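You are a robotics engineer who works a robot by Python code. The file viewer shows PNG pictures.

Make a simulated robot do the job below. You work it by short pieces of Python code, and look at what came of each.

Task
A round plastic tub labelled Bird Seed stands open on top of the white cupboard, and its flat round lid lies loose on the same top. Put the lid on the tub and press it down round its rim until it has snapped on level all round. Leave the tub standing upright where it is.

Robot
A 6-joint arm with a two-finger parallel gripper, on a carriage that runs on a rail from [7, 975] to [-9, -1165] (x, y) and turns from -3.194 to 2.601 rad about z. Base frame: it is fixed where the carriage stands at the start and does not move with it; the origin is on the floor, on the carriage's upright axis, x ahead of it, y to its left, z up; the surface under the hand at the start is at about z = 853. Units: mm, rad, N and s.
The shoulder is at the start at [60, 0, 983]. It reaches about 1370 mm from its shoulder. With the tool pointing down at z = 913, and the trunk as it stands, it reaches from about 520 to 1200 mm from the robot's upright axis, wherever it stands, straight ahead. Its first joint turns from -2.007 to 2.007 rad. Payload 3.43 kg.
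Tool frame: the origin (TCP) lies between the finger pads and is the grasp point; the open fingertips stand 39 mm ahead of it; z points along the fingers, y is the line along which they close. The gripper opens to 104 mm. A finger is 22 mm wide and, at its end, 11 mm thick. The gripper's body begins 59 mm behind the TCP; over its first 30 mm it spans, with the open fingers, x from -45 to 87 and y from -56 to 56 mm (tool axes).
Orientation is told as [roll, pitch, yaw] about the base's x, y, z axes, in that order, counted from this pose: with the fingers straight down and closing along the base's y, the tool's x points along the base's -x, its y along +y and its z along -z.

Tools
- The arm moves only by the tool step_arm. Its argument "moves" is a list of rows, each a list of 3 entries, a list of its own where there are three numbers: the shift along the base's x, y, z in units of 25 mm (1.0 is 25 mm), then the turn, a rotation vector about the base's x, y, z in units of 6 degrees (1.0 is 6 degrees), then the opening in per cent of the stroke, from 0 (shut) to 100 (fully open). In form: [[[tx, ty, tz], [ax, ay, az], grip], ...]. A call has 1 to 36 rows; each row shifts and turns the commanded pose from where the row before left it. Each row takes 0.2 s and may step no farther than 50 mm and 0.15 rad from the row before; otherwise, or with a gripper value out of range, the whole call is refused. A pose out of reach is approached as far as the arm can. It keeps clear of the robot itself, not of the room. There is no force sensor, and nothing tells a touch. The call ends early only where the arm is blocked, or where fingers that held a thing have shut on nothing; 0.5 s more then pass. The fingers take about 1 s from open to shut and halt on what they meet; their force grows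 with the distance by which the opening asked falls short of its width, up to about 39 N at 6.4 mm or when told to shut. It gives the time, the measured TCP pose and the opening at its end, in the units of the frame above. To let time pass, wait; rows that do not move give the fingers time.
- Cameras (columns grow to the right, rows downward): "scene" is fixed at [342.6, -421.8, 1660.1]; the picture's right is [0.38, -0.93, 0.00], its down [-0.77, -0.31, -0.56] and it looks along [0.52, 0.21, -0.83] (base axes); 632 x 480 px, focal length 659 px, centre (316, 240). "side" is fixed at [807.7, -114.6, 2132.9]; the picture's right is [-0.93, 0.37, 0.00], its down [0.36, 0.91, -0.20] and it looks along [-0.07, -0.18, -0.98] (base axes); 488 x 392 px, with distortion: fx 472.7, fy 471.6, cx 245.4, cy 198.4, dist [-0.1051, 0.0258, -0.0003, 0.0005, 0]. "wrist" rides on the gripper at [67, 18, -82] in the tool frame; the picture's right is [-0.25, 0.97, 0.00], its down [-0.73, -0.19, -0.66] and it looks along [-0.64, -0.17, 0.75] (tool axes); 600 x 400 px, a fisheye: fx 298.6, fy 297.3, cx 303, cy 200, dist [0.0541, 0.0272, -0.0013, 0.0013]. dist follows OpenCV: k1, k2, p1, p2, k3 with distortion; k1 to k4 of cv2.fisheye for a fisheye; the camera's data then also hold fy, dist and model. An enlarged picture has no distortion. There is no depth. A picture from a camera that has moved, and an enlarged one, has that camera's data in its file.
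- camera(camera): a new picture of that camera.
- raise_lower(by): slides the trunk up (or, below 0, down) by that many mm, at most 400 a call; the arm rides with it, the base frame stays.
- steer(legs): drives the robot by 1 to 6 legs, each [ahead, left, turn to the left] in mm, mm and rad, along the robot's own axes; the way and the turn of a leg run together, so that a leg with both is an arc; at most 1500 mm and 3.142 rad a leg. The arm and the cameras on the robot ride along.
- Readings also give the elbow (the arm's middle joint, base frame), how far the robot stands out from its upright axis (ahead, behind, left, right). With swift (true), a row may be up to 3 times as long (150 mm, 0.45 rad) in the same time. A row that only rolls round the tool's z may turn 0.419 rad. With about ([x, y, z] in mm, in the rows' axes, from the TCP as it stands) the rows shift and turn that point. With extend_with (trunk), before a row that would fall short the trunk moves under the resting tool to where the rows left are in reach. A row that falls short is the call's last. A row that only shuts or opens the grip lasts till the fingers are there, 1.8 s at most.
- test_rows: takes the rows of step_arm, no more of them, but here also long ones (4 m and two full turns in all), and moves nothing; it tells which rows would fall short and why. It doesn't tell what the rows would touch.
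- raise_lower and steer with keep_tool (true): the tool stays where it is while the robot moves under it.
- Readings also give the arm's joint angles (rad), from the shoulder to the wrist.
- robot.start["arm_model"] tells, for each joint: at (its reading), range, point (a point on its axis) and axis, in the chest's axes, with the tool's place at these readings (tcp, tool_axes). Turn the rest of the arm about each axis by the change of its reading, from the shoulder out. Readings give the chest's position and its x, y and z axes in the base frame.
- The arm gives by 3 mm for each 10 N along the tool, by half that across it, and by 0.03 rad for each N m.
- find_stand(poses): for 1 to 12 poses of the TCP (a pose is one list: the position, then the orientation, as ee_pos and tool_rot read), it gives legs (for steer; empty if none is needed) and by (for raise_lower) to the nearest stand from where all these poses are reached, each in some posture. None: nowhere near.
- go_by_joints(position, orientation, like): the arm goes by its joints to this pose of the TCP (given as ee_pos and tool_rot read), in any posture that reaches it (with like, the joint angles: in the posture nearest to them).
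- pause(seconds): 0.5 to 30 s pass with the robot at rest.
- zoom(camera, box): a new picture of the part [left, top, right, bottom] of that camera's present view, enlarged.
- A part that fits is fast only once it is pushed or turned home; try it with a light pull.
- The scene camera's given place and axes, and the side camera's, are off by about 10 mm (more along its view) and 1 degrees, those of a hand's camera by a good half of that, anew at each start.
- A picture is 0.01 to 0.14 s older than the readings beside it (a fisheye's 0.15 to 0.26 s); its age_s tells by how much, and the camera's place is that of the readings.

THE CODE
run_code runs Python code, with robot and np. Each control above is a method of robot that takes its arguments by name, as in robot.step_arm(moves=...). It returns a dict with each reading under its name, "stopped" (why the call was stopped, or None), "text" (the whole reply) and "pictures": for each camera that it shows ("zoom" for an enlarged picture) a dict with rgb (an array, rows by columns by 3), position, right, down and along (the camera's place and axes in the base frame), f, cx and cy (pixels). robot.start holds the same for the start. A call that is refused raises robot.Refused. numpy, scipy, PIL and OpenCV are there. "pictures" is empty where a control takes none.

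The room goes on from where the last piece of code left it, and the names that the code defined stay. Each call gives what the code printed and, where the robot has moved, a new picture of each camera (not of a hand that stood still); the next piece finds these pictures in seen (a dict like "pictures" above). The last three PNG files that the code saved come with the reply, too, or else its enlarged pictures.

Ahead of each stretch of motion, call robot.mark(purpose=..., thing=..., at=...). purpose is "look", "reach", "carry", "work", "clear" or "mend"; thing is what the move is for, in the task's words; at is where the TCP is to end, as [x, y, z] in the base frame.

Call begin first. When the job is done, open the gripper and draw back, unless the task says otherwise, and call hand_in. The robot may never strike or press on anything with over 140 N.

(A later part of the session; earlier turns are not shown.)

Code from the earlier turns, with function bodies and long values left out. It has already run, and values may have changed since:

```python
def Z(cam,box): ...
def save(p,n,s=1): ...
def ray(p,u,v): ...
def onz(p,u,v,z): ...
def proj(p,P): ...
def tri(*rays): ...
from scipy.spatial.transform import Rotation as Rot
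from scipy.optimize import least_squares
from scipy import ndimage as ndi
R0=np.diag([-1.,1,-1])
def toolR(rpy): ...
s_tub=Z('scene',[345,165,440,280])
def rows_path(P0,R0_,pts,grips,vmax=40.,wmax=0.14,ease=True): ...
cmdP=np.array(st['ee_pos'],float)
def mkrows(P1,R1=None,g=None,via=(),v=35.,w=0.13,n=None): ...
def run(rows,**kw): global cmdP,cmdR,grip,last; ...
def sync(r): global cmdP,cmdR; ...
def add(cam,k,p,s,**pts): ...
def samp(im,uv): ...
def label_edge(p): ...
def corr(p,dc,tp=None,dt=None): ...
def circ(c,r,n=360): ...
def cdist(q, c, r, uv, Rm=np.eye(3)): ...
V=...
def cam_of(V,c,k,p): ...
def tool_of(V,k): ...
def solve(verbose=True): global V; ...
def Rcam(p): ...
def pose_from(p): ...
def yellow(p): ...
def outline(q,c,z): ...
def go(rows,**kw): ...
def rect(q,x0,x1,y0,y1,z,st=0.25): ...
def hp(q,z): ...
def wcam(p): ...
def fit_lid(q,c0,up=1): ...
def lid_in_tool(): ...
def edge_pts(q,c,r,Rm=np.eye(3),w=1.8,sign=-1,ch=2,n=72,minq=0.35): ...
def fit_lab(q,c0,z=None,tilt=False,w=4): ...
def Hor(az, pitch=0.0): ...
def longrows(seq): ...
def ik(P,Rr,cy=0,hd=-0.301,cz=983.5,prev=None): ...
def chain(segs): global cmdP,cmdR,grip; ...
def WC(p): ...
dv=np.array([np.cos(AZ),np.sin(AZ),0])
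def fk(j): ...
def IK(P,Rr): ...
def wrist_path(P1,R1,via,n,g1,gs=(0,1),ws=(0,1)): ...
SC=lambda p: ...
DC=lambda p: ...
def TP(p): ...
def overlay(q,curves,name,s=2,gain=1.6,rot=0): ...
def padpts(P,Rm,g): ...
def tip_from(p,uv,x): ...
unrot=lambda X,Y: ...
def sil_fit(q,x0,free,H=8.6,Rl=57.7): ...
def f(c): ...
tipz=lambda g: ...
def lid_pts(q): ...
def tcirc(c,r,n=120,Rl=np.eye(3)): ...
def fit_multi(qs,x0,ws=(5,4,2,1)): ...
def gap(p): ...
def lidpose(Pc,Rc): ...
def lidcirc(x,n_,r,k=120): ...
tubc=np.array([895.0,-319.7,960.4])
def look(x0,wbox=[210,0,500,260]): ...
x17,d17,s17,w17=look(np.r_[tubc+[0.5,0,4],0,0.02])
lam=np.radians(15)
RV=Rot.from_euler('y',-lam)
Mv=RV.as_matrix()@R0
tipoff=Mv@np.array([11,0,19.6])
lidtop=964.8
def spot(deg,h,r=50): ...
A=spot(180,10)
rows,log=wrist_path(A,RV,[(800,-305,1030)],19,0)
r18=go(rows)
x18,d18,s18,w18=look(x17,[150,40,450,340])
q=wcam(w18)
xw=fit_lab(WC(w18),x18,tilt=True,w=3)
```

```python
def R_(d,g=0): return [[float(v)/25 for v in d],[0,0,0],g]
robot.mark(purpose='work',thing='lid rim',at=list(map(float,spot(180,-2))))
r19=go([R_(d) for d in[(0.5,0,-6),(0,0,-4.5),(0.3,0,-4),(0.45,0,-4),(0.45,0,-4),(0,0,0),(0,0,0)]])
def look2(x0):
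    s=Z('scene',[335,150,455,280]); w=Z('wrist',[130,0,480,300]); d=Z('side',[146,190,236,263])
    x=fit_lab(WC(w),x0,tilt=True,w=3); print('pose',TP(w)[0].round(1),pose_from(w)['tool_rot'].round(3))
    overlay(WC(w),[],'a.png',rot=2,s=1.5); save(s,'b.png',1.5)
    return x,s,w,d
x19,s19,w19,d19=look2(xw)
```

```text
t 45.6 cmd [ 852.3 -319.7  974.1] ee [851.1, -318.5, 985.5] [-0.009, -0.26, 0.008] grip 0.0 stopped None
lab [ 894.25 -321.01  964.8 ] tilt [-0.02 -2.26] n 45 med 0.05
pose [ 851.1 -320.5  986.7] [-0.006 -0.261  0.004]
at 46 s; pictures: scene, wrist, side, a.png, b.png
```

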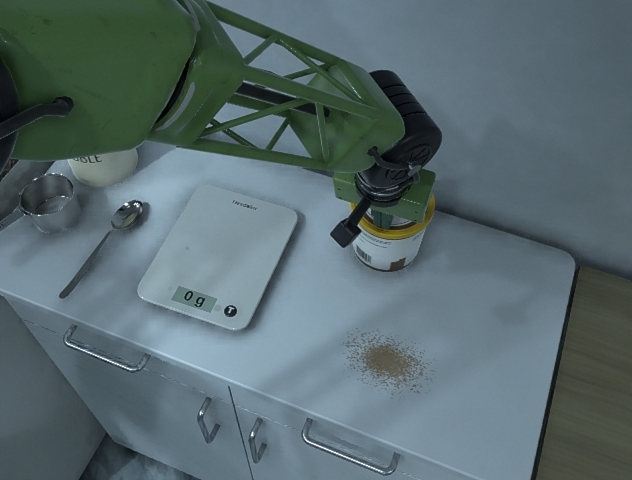

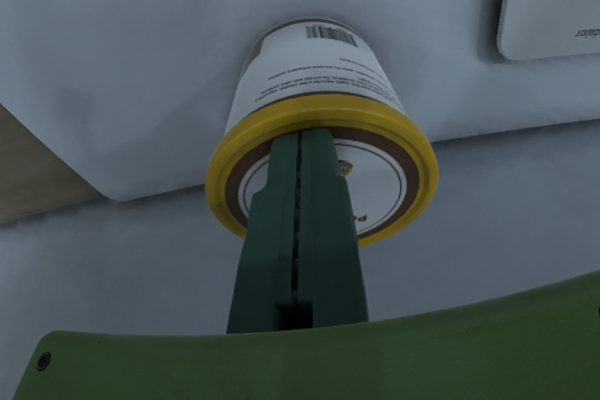

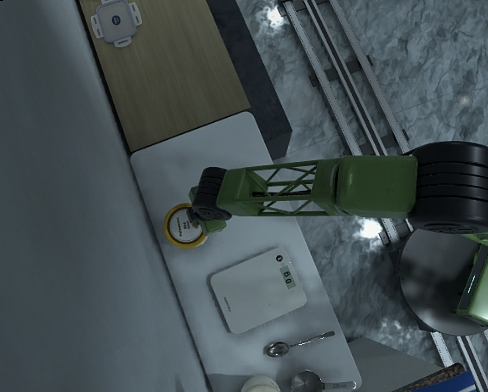

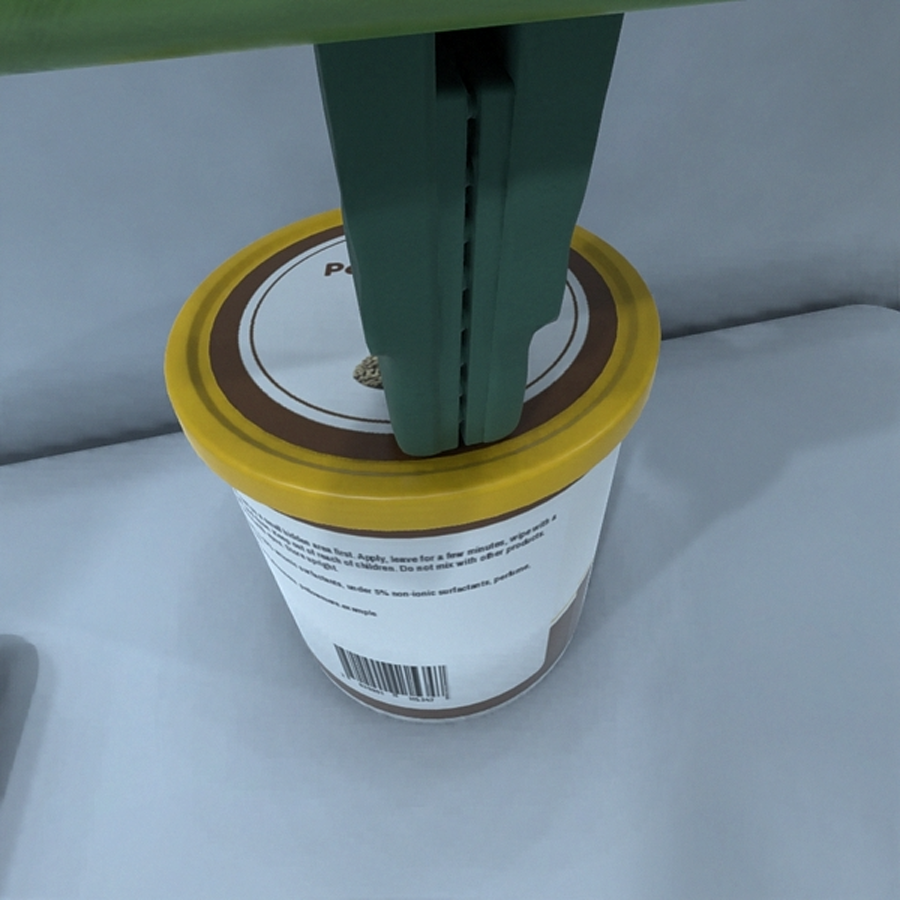

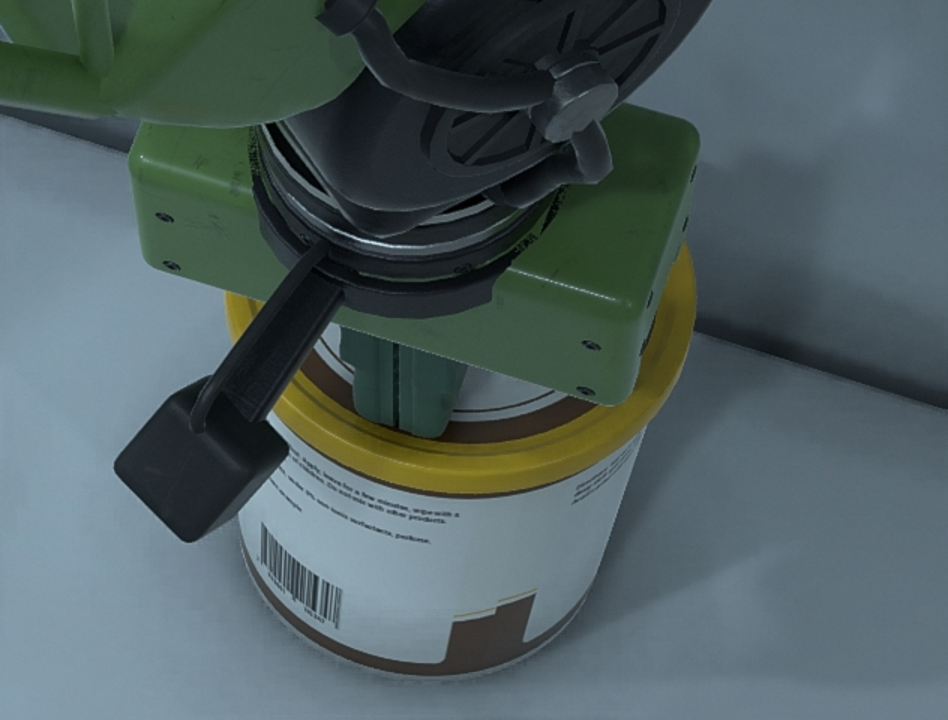

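```python
def press_rows(deg,depth=12.5,r=51):
    up=cmdP.copy(); up[0]-=1.2; up[2]=spot(0,4)[2]
    c=spot(deg,3,r); mid=(up+c)/2+[0,0,14]
    return chain([dict(P1=up,n=2),dict(P1=c,via=[up+[0,0,9],c+[0,0,9]],n=4),dict(P1=spot(deg,-depth,r)+[1.2,0,0],via=[spot(deg,-3,r)],n=4)])+[R_((0,0,0))]*2
for deg in (225,270):
    robot.mark(purpose='work',thing='lid rim',at=list(map(float,spot(deg,-2,51))))
    r=go(press_rows(deg)); x20,s20,w20,d20=look2(np.r_[895,-320,963.5,0,0])
```

```text
t 48.1 cmd [ 865.7 -355.8  974.1] ee [865.3, -354.9, 986.9] [-0.007, -0.26, 0.008] grip 0.0 stopped None
lab [ 898.47 -317.27  959.38] tilt [6.69 0.26] n 30 med 0.35
pose [ 865.2 -355.9  986.9] [-0.006 -0.261  0.006]
t 50.6 cmd [ 901.8 -370.7  974.1] ee [902.8, -369.7, 984.6] [-0.009, -0.261, 0.008] grip 0.0 stopped None
lab [ 894.91 -321.12  964.17] tilt [2.62 0.09] n 45 med 0.09
pose [ 901.8 -371.5  985.7] [-0.004 -0.261  0.006]
at 51 s; pictures: scene, wrist, side, a.png, b.png
```

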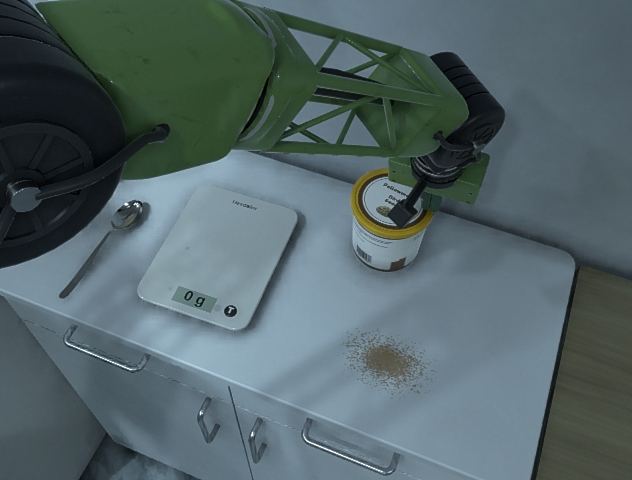

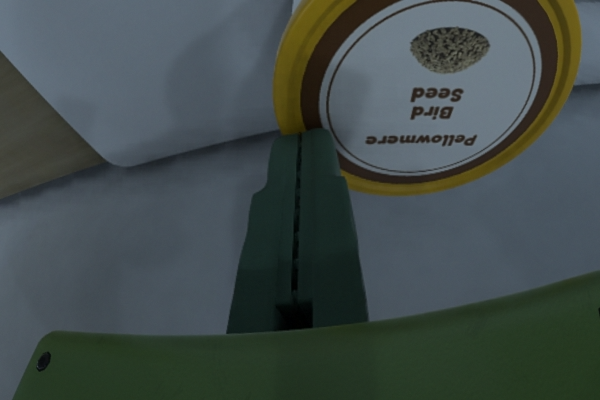

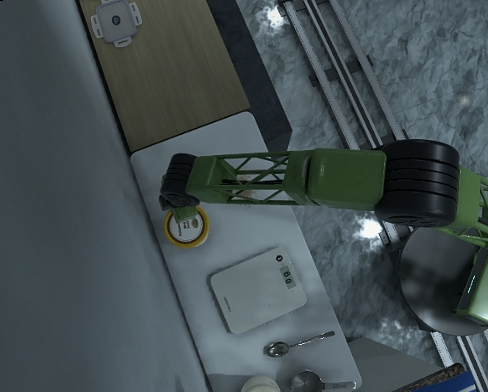

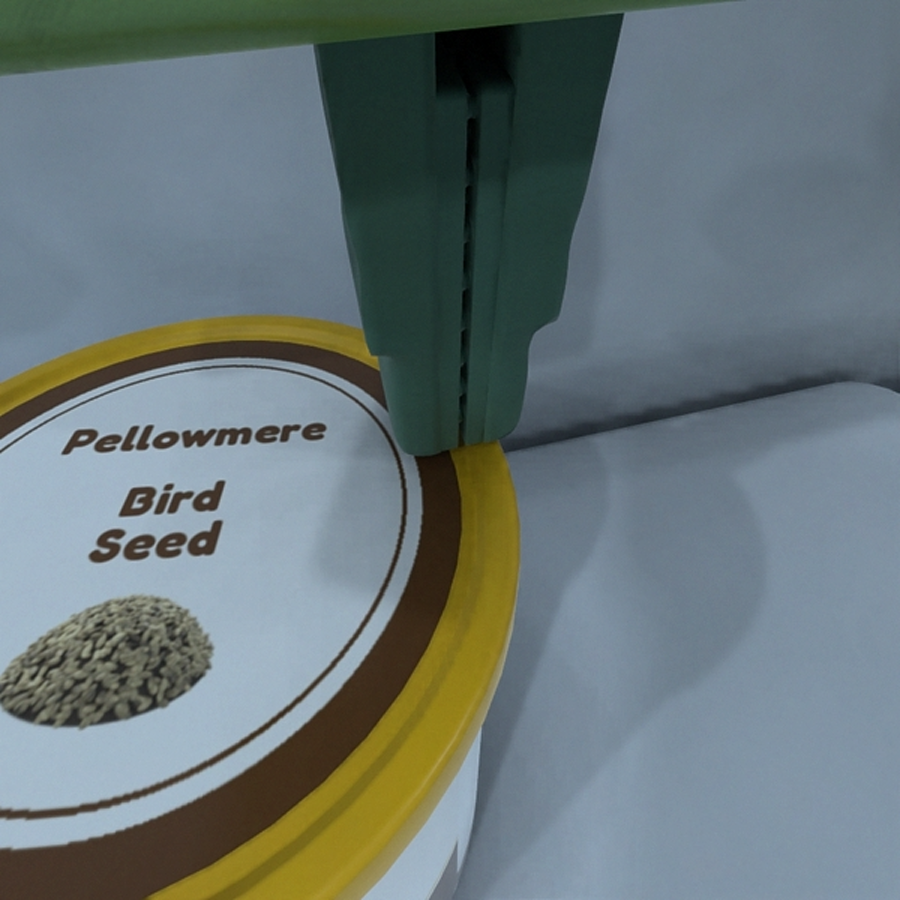

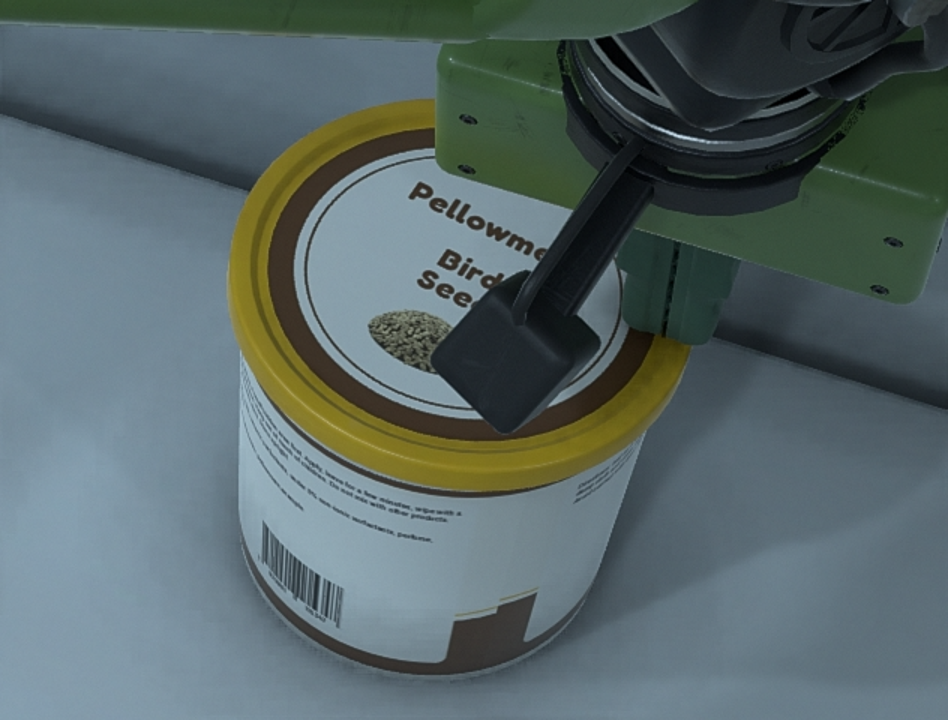

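```python
def good_edges(q,x,w,n=180):
    Rl=Rot.from_rotvec([x[3],x[4],0]).as_matrix(); im=ndi.gaussian_filter(q['rgb'].astype(float),(0.8,0.8,0)); H,Wd=im.shape[:2]; r=V['lab'][3]
    rr=np.arange(r-w-2,r+w+2,0.03); out=[]; k=int(1.0/0.03); m=int(2/0.03)
    for a in np.linspace(0,2*np.pi,n,endpoint=False):
        uv=proj(q,x[:3]+np.outer(rr,Rl@[np.cos(a),np.sin(a),0]))
        if uv.min()<1 or uv[:,0].max()>Wd-1 or uv[:,1].max()>H-1: continue
        c=np.stack([samp(im[...,i],uv) for i in range(3)],1); g=-ndi.gaussian_filter1d(c[:,2],5,order=1); i=m+np.argmax(g[m:-m-1])
        o=c[i+m]; ins=c[i-k]
        if o[0]>1.1*o[1] and ins[2]>2*o[2] and ins[2]>ins[0]: out.append(uv[i])
    return np.array(out).reshape(-1,2)
def fitL(qs,x0=np.r_[895.5,-319.8,963.5,0,0],ws=(2,1.5,0.8)):
    x=np.array(x0,float); RR=lambda x:Rot.from_rotvec([x[3],x[4],0]).as_matrix()
    for w in ws:
        uvs=[good_edges(q,x,w) for q in qs]
        s=least_squares(lambda y:np.concatenate([cdist(q,y[:3],V['lab'][3],uv,RR(y)) for q,uv in zip(qs,uvs)]),x,x_scale='jac',loss='soft_l1',f_scale=0.3); x=s.x
    print('lab',x[:3].round(2),'tilt',np.degrees(x[3:]).round(2),[len(u) for u in uvs],'med',np.median(np.abs(s.fun)).round(2)); return x
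for d_,s_ in((d17,s17),(d18,s18),(d19,s19),(d20,s20)): fitL([DC(d_),SC(s_)])
for w_,x_ in((w18,xw),(w19,x19),(w20,x20)): fitL([WC(w_)],x_)
```

```text
lab [ 895.54 -319.59  963.83] tilt [ 0.17 -0.31] [180, 167] med 0.13
lab [ 895.59 -319.59  963.37] tilt [0.01 0.21] [123, 53] med 0.11
lab [ 895.04 -319.72  963.42] tilt [-0.21 -1.92] [126, 30] med 0.1
lab [ 895.34 -320.49  963.87] tilt [ 2.82 -0.11] [133, 113] med 0.1
lab [ 893.69 -319.53  963.95] tilt [0.15 0.1 ] [128] med 0.06
lab [ 894.26 -321.02  964.81] tilt [-0.03 -2.26] [111] med 0.06
lab [ 894.85 -321.13  964.25] tilt [2.57 0.12] [108] med 0.09
at 51 s; pictures: none, as the robot has not moved
```

```python
def look3(x0=np.r_[895.4,-320,963.3,0,0],show=True):
    s=Z('scene',[335,150,455,280]); w=Z('wrist',[130,0,590,300]); d=Z('side',[146,190,236,263]); x=None
    try: x=fitL([DC(d),SC(s)],x0)
    except Exception as e: print('fixed cams fail',e)
    try: fitL([WC(w)],x0 if x is None else x)
    except Exception as e: print('wrist fail',e)
    if show: overlay(WC(w),[],'a.png',rot=2,s=1.5); save(s,'b.png',1.5)
    return x,s,w,d
r21=go([R_((0.45,0,-4)),R_((0.45,0,-4)),R_((0,0,0)),R_((0,0,0))])
x21,s21,w21,d21=look3(np.r_[895.3,-320.5,963.6,0.04,0])
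```

```text
t 51.5 cmd [ 902.7 -370.7  966.1] ee [902.9, -369.8, 984.4] [-0.006, -0.263, 0.007] grip 0.0 stopped None
lab [ 895.38 -320.61  963.87] tilt [ 3.06 -0.01] [134, 113] med 0.1
lab [ 895.02 -321.15  964.34] tilt [2.89 0.11] [167] med 0.07
at 52 s; pictures: scene, wrist, side, a.png, b.png
```

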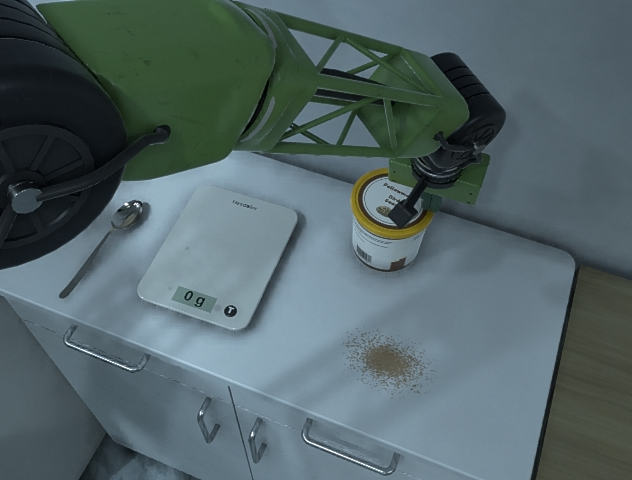

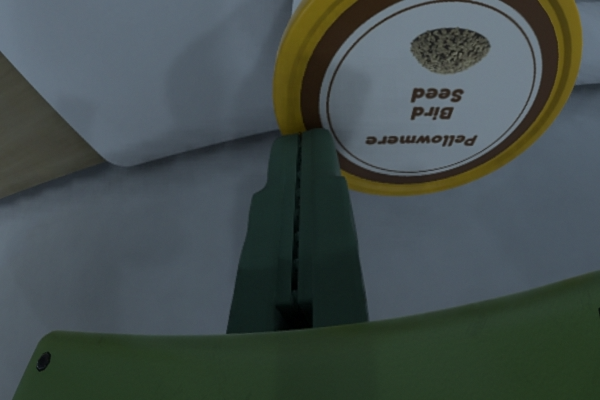

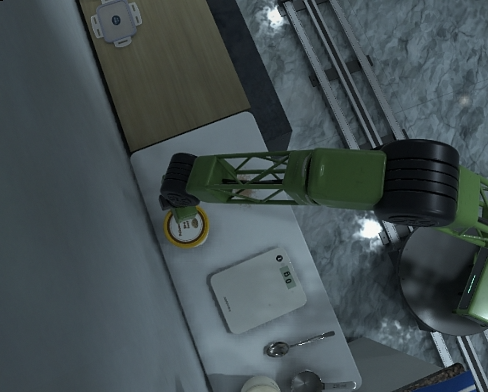

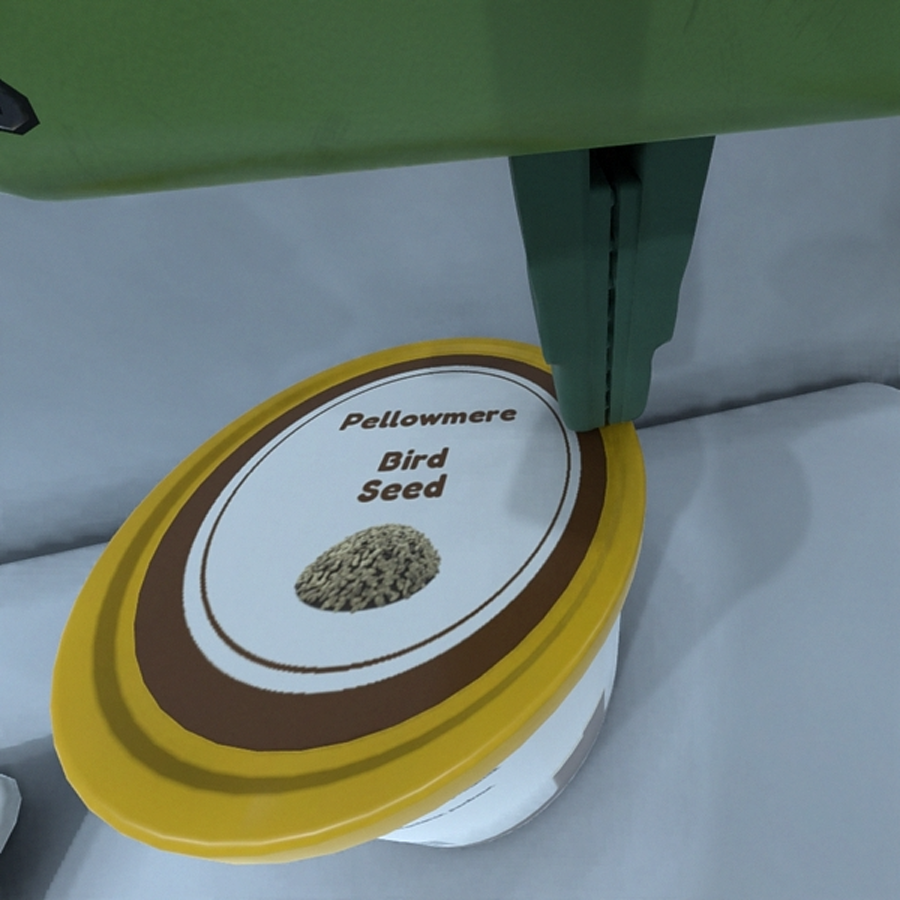

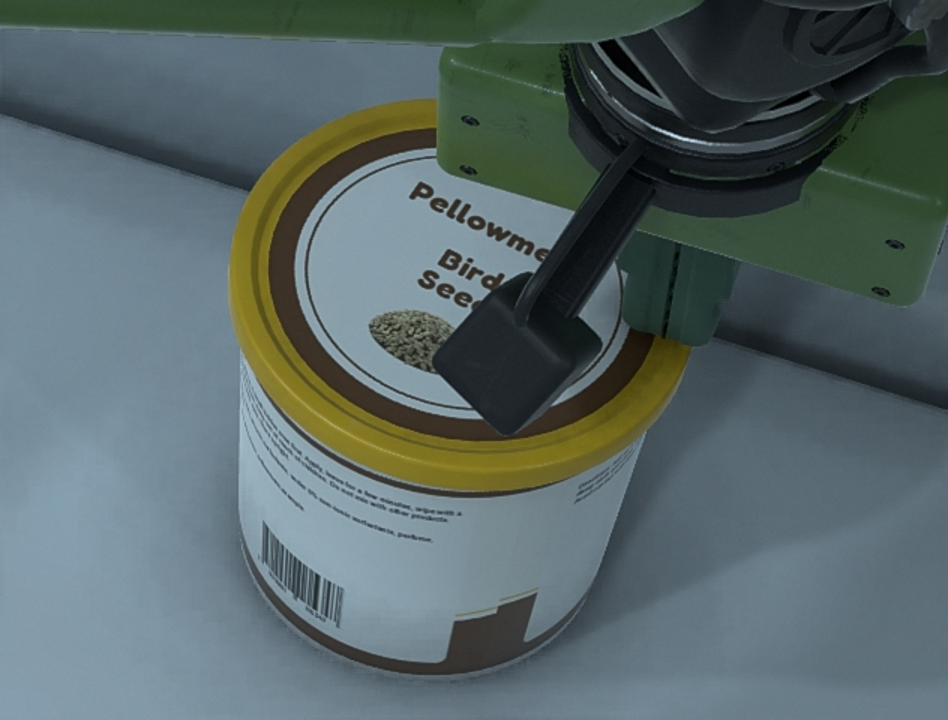

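```python
def hop_rows(deg,r):
    up=cmdP.copy(); up[0]-=0.105*(spot(0,0)[2]-cmdP[2]); up[2]=spot(0,4)[2]; c=spot(deg,5,r)
    return chain([dict(P1=up,n=2),dict(P1=c,via=[up+[0,0,8],c+[0,0,7]],n=4)])
def down_rows(deg,r,depth):
    return mkrows(spot(deg,-depth,r)+[0.105*depth,0,0],via=[spot(deg,-3,r)],n=5)+[R_((0,0,0))]*2
robot.mark(purpose='work',thing='lid rim',at=list(map(float,spot(325,-2,37))))
r22=go(hop_rows(325,37)); x22,s22,w22,d22=look3(np.r_[895.3,-320.2,963.7,0.03,0])
```

```text
t 53.1 cmd [ 930.9 -340.9  991.6] ee [931.0, -341.2, 991.0] [-0.004, -0.259, 0.003] grip 0.0 stopped None
lab [ 895.43 -319.47  963.81] tilt [ 0.19 -0.37] [76, 144] med 0.16
lab [ 897.91 -317.89  961.66] tilt [ 0.16 -0.13] [147] med 0.08
at 53 s; pictures: scene, wrist, side, a.png, b.png
```

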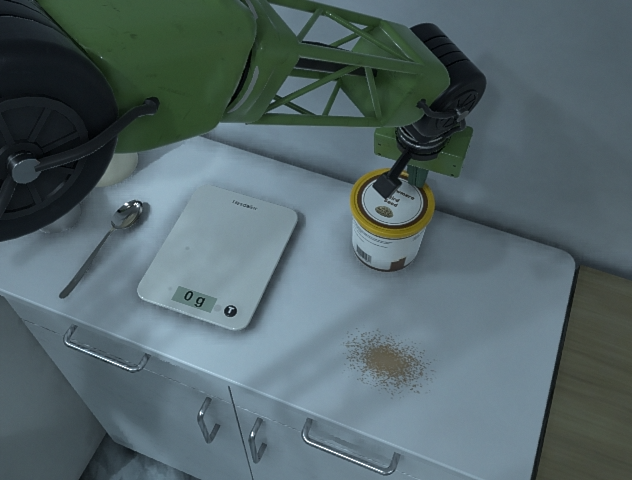

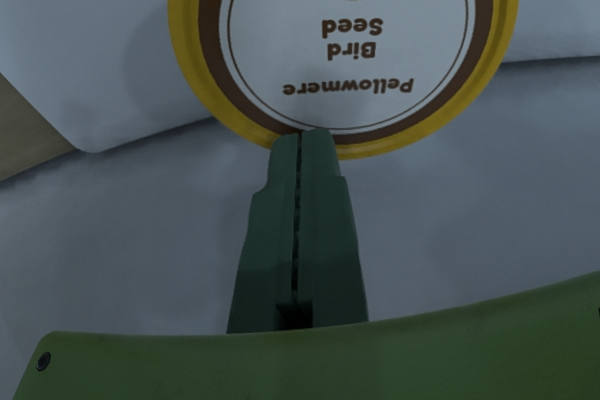

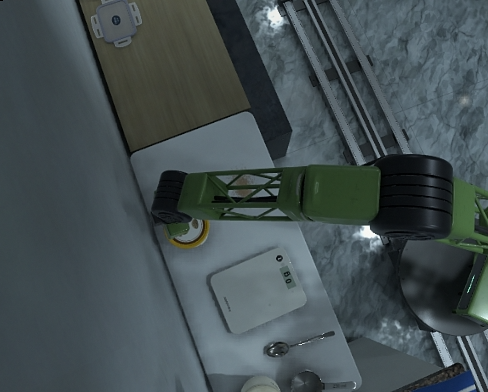

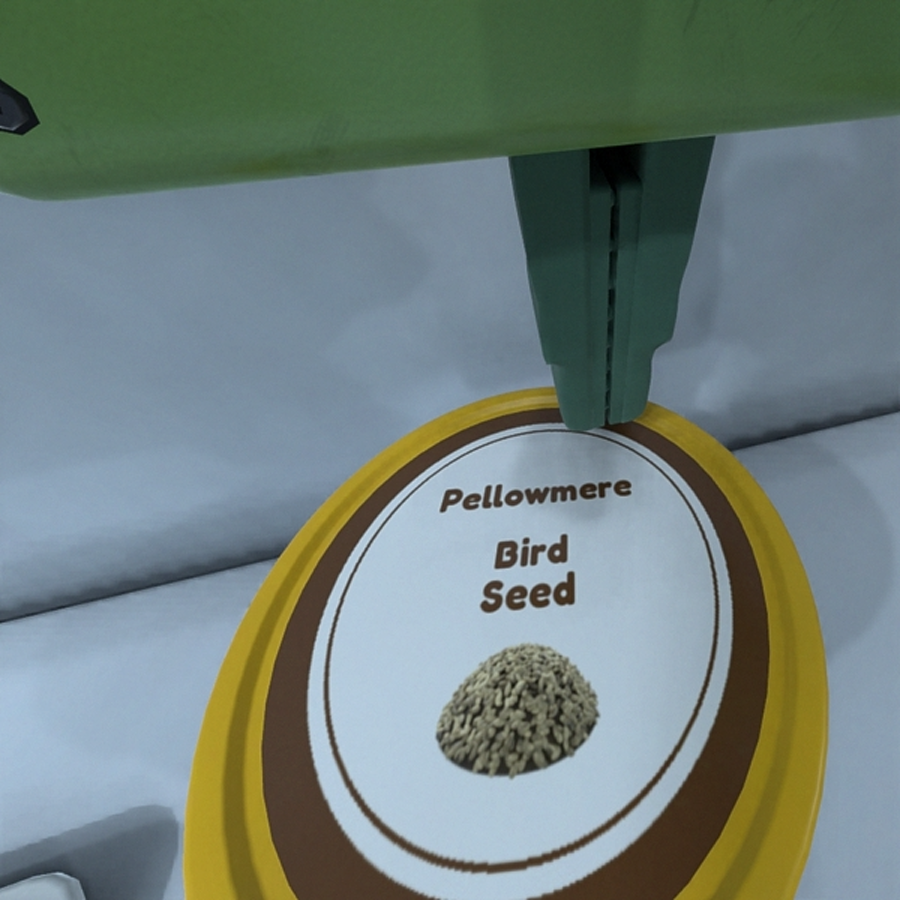

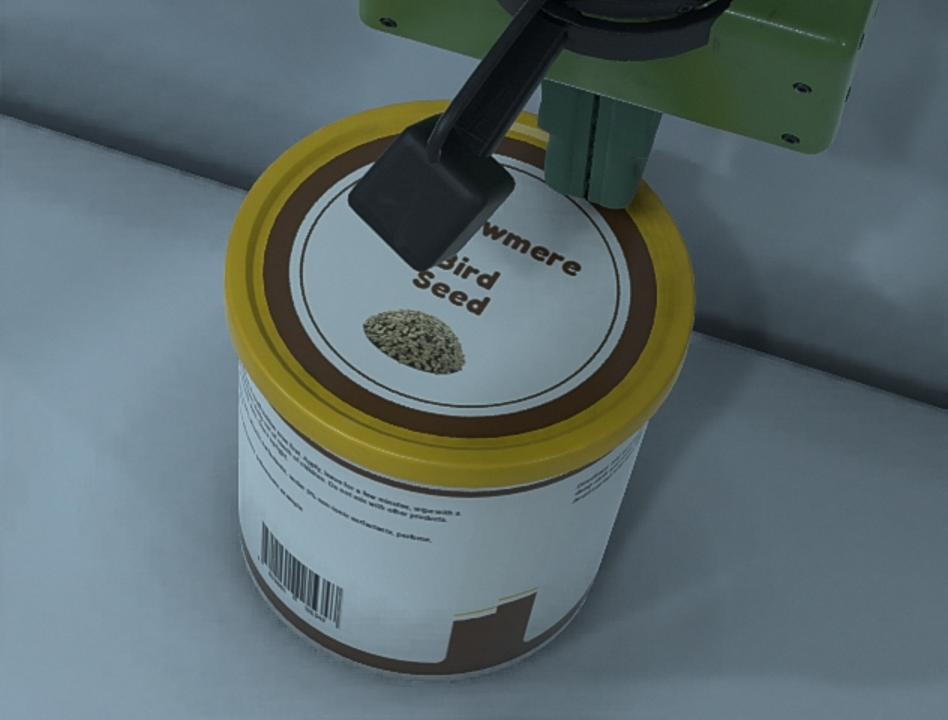

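```python
C=np.array([895.3,-319.9,lidtop+tipz(97.8)]); I3=Rot.identity()
robot.mark(purpose='work',thing='lid rim',at=list(map(float,C-[0,0,2.5])))
rows=mkrows(C+[0,0,8],I3,via=[cmdP+[-6,4,24]],n=6)
for r_,g in zip(rows,(10,35,60,80,94,94)): r_[2]=g
rows+=[R_((0,0,0),94),R_((0,0,0),94)]
r23=go(rows); x23,s23,w23,d23=look3()
P,Rm=TP(w23); xw=fitL([WC(w23)],x23); print('lid in tool',(Rm.T@(xw[:3]-P)).round(1))
```

```text
t 54.8 cmd [ 895.3 -319.9 1010.6] ee [895.5, -320.5, 1010.0] [-0.002, -0.004, 0.001] grip 97.7 stopped None
lab [ 895.33 -319.52  963.93] tilt [ 0.19 -0.31] [29, 180] med 0.11
lab [ 894.89 -319.33  964.76] tilt [ 0.14 -0.08] [180] med 0.07
lab [ 894.89 -319.33  964.76] tilt [ 0.14 -0.08] [180] med 0.07
lid in tool [ 0.6  2.6 46.7]
at 55 s; pictures: scene, wrist, side, a.png, b.png
```

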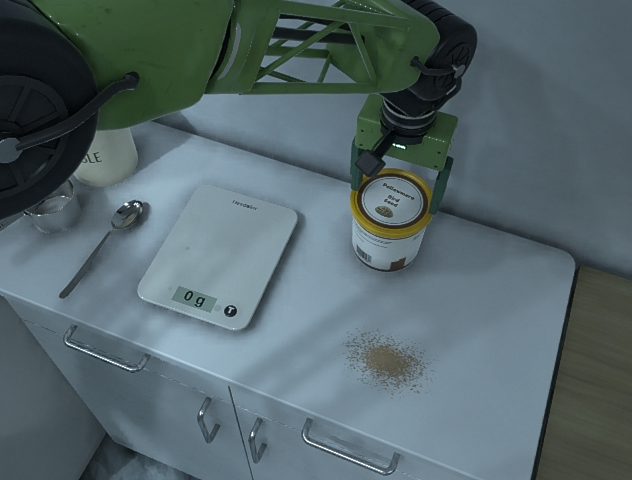

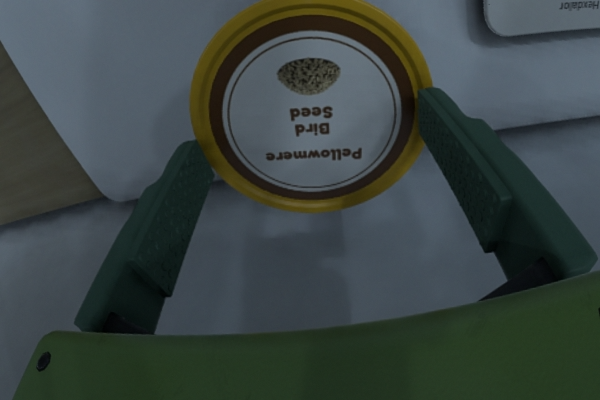

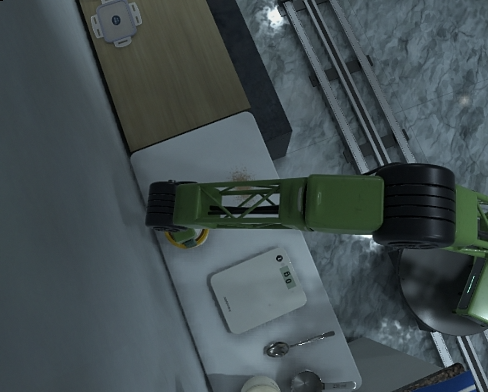

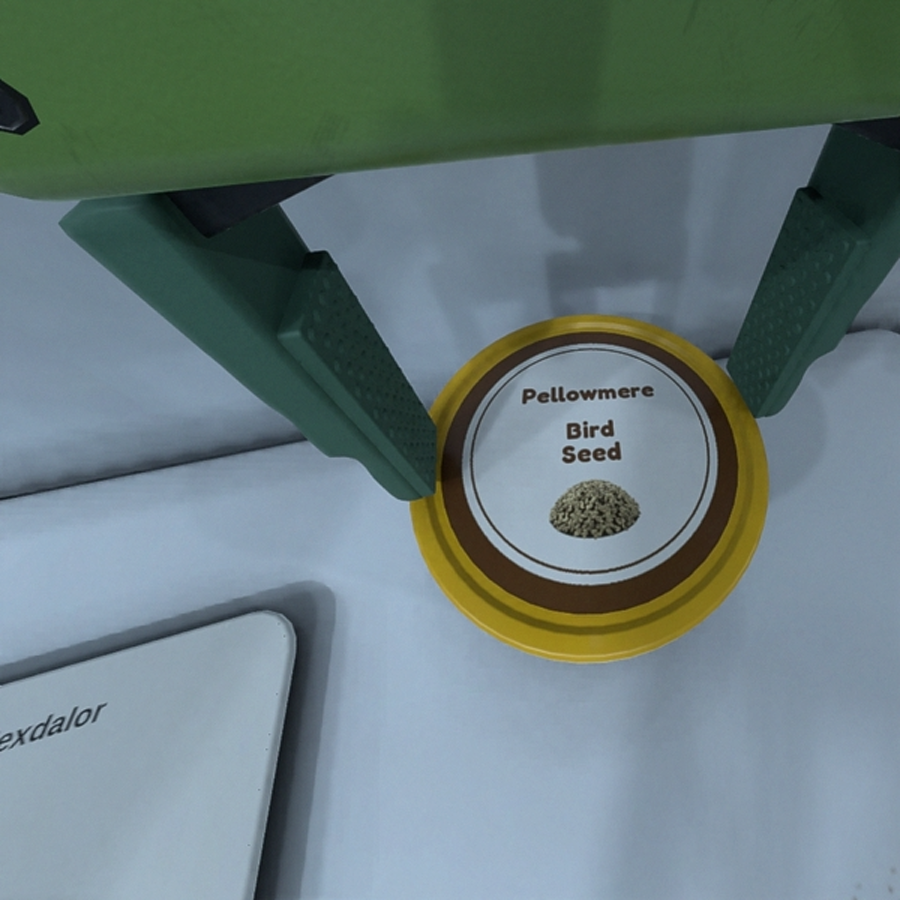

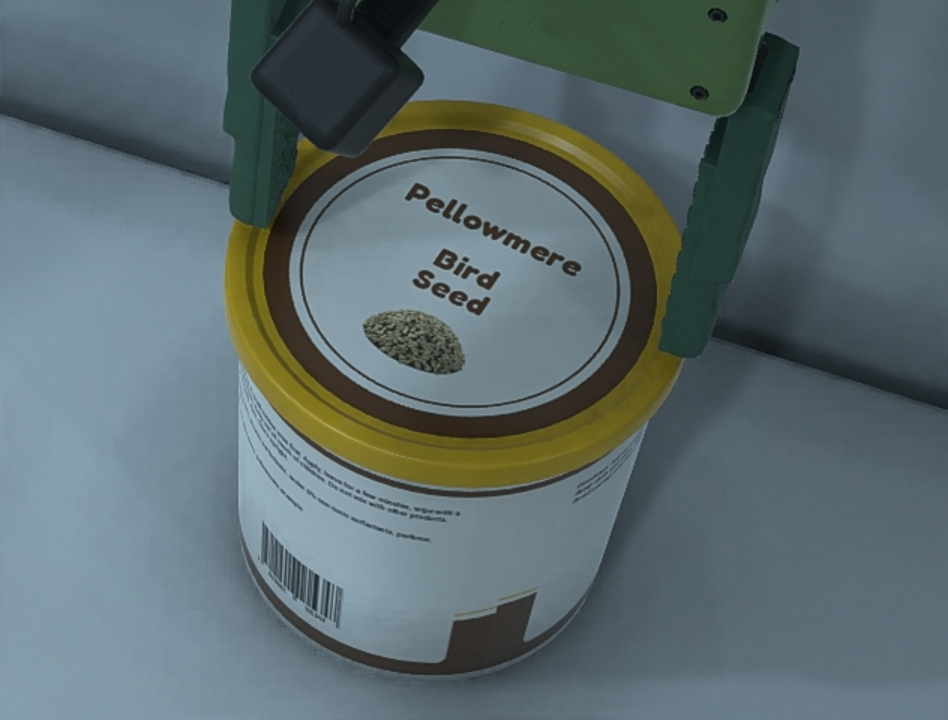

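```python
C=C+[-0.3,2.2,0]
r24=go([R_(d,94) for d in[(-0.3,2.2,-4),(0,0,-4.5),(0,0,-4.5),(0,0,-5),(0,0,-5),(0,0,-4),(0,0,0),(0,0,0),(0,0,0)]])
x24,s24,w24,d24=look3(np.r_[895.4,-319.6,962.6,0,0])
fit_lab(SC(s24),x24,z=963.8,w=2); fit_lab(SC(s23),x23,z=963.8,w=2)
```

```text
t 56.7 cmd [ 895.  -317.7  983.6] ee [893.4, -319.1, 1001.4] [-0.001, -0.006, 0.001] grip 97.7 stopped None
lab [ 895.35 -319.68  962.57] tilt [ 0.07 -0.33] [22, 167] med 0.12
lab [ 894.3  -320.08  962.64] tilt [-0.02  0.01] [180] med 0.07
lab [ 894.38 -319.87  963.8 ] tilt [ 0.07 -0.33] n 72 med 0.12
lab [ 895.43 -319.51  963.8 ] tilt [ 0.19 -0.31] n 72 med 0.1
at 57 s; pictures: scene, wrist, side, a.png, b.png
```

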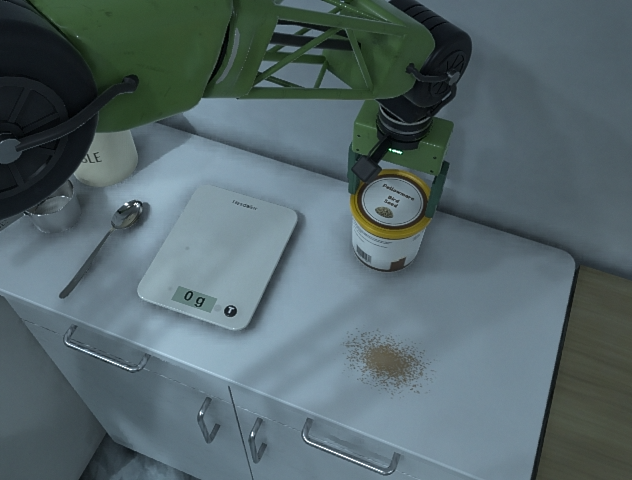

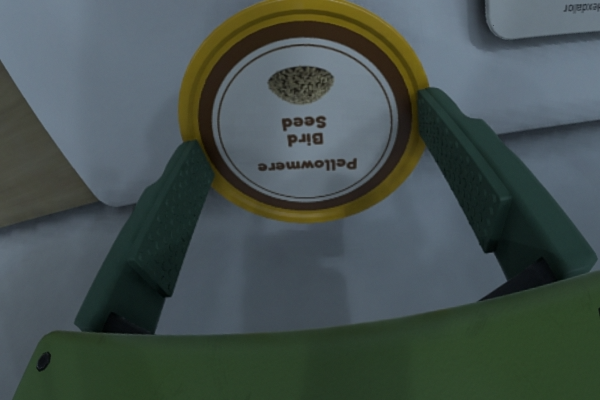

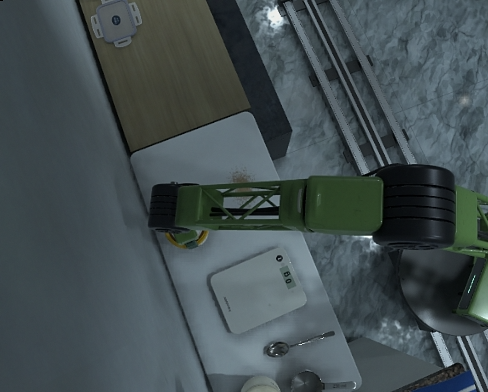

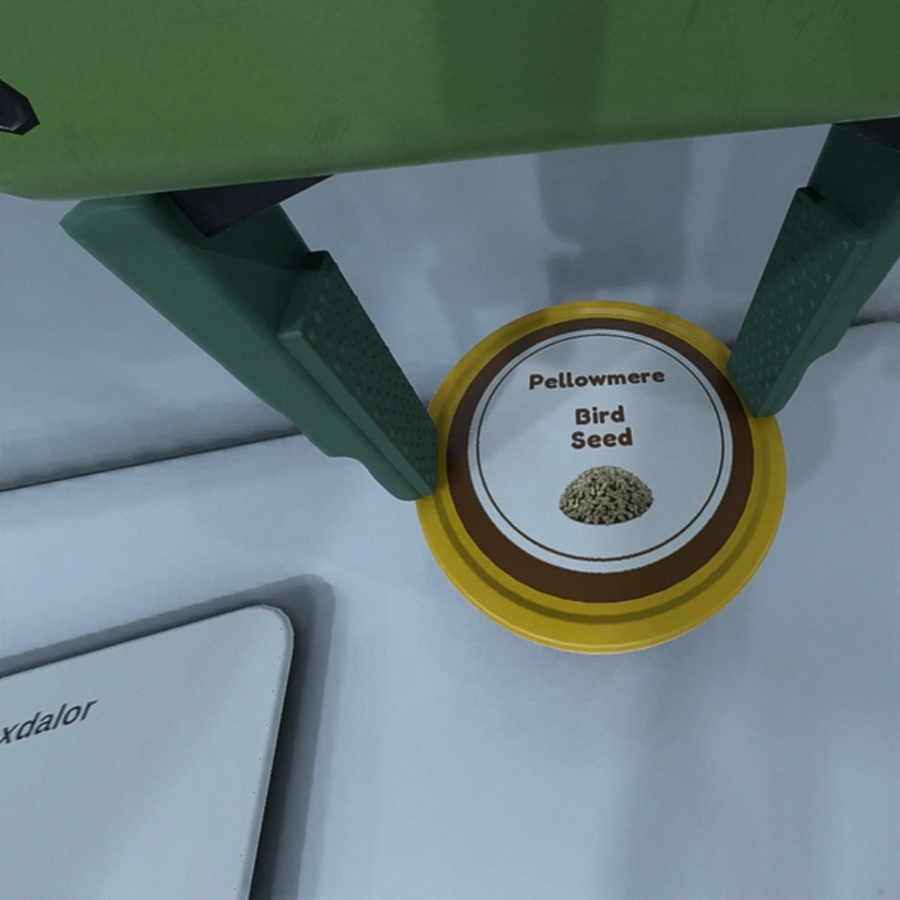

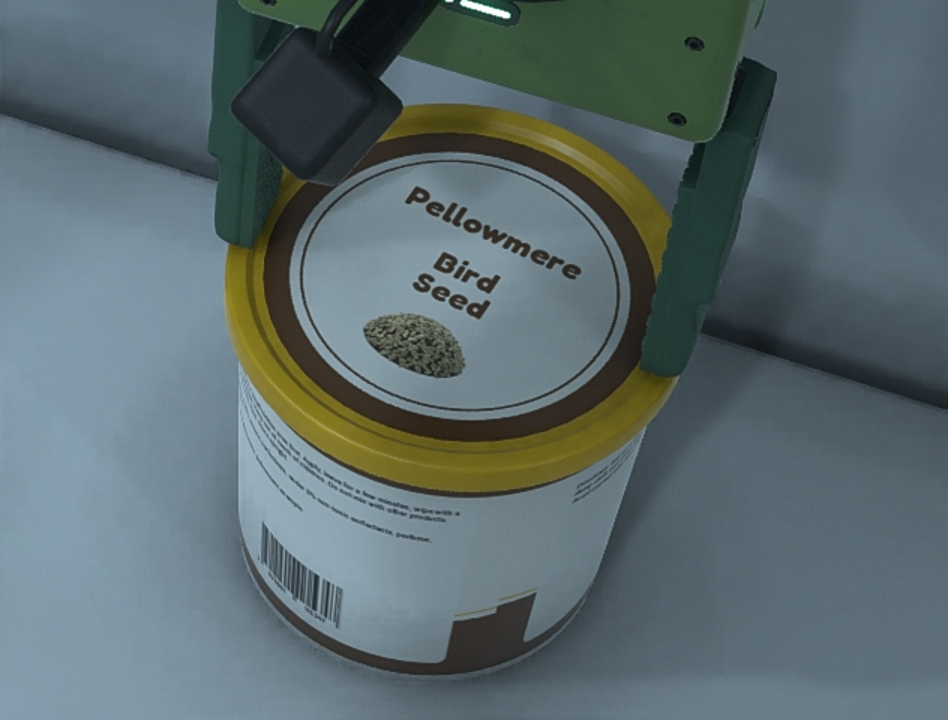

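```python
def turn_rows(deg):
    dz=C[2]+3-cmdP[2]; a=deg/6
    return [R_((0,0,dz/2),94),R_((0,0,dz/2),94),[[0,0,3/25],[0,0,a*0.1],94],[[0,0,0],[0,0,a*0.3],94],[[0,0,0],[0,0,a*0.35],94],[[0,0,0],[0,0,a*0.25],94]]
robot.mark(purpose='work',thing='lid rim',at=list(map(float,C-[0,0,1.5])))
r25=go(turn_rows(60)); x25,s25,w25,d25=look3(np.r_[895.4,-319.6,963,0,0])
fit_lab(SC(s25),x25,z=963.8,w=2)
```

```text
t 58.5 cmd [ 895.  -317.7 1008.6] ee [896.0, -317.1, 1007.3] [0.001, -0.002, 1.048] grip 97.7 stopped None
lab [ 895.63 -319.62  962.28] tilt [ 0.1  -0.34] [50, 126] med 0.15
lab [ 894.32 -319.54  962.53] tilt [0.04 0.04] [180] med 0.09
lab [ 894.43 -319.82  963.8 ] tilt [ 0.1  -0.34] n 54 med 0.11
at 58 s; pictures: scene, wrist, side, a.png, b.png
```

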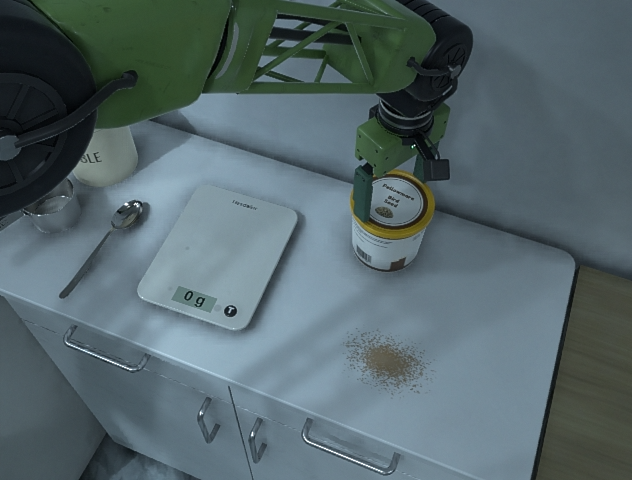

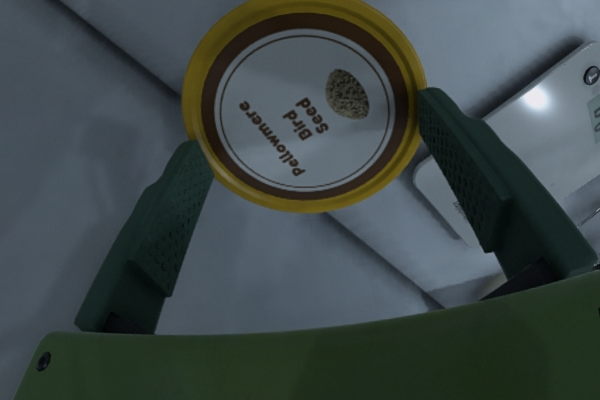

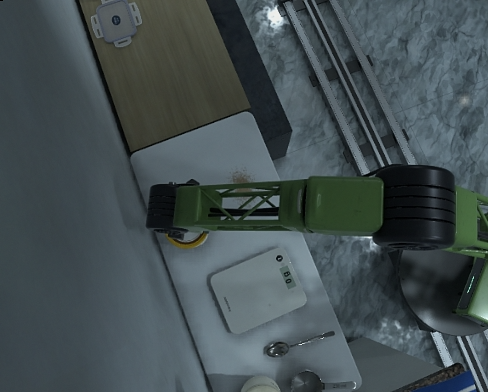

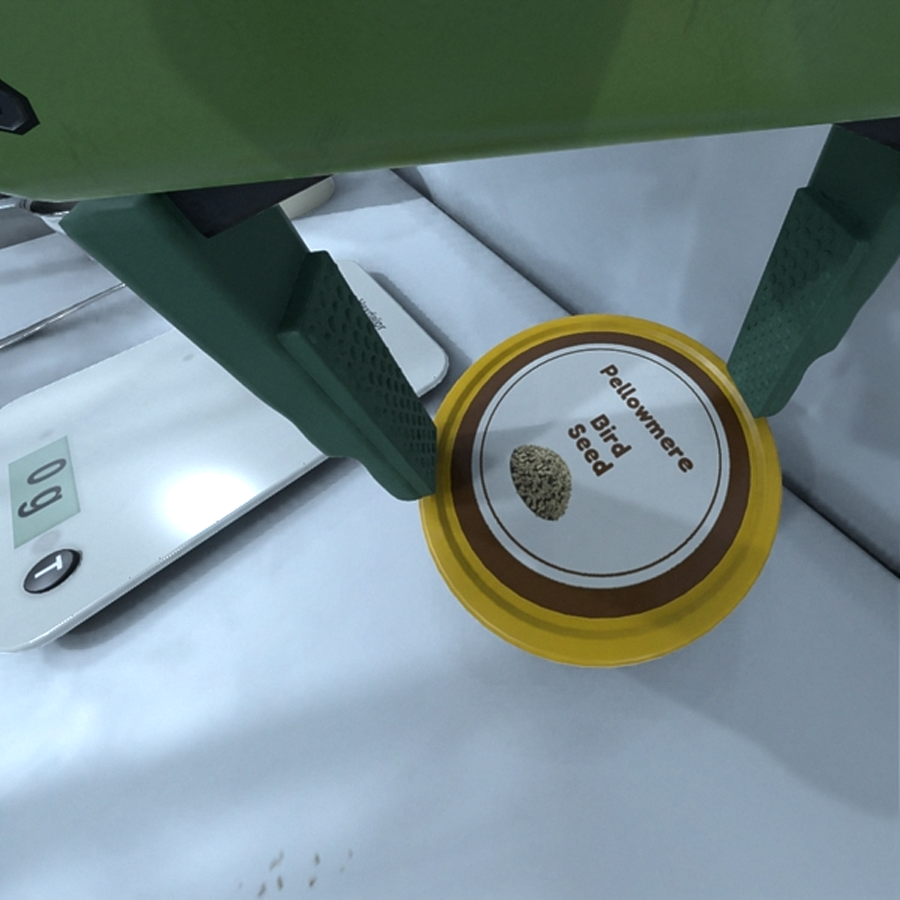

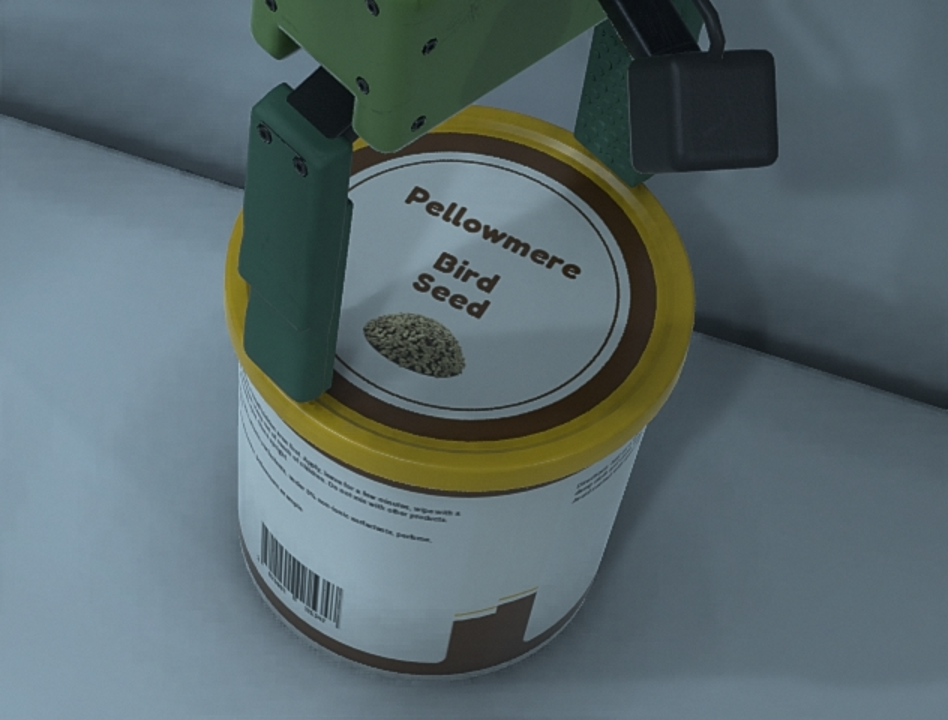

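```python
r26=go([R_(d,94) for d in[(-0.8,-1.5,-5),(0,0,-5),(0,0,-7),(0,0,-7),(0,0,-5),(0,0,0),(0,0,0)]])
x26,s26,w26,d26=look3(x25,show=False); fit_lab(SC(s26),x25,z=963.8,w=2)
r27=go(turn_rows(60)+[R_(d,94) for d in[(0,0,-5),(0,0,-5),(0,0,-7),(0,0,-7),(0,0,-5),(0,0,0),(0,0,0)]])
x27,s27,w27,d27=look3(x25); fit_lab(SC(s27),x25,z=963.8,w=2)
```

```text
t 60.0 cmd [ 894.2 -319.2  979.6] ee [894.0, -318.1, 1001.7] [-0.001, -0.004, 1.048] grip 97.7 stopped None
lab [ 895.51 -319.65  962.22] tilt [ 0.   -0.42] [53, 110] med 0.14
lab [ 894.37 -319.83  962.88] tilt [-0.06 -0.02] [180] med 0.07
lab [ 894.3  -319.84  963.8 ] tilt [ 0.1  -0.34] n 48 med 0.11
t 62.8 cmd [ 894.2 -319.2  979.6] ee [893.7, -319.0, 1002.4] [-0.001, 0.012, 2.097] grip 97.7 stopped None
lab [ 895.11 -319.54  962.4 ] tilt [ 0.14 -0.46] [51, 119] med 0.13
lab [ 894.12 -318.11  963.36] tilt [ 0.01 -0.25] [145] med 0.06
lab [ 894.01 -319.81  963.8 ] tilt [ 0.1  -0.34] n 48 med 0.05
at 63 s; pictures: scene, wrist, side, a.png, b.png
```

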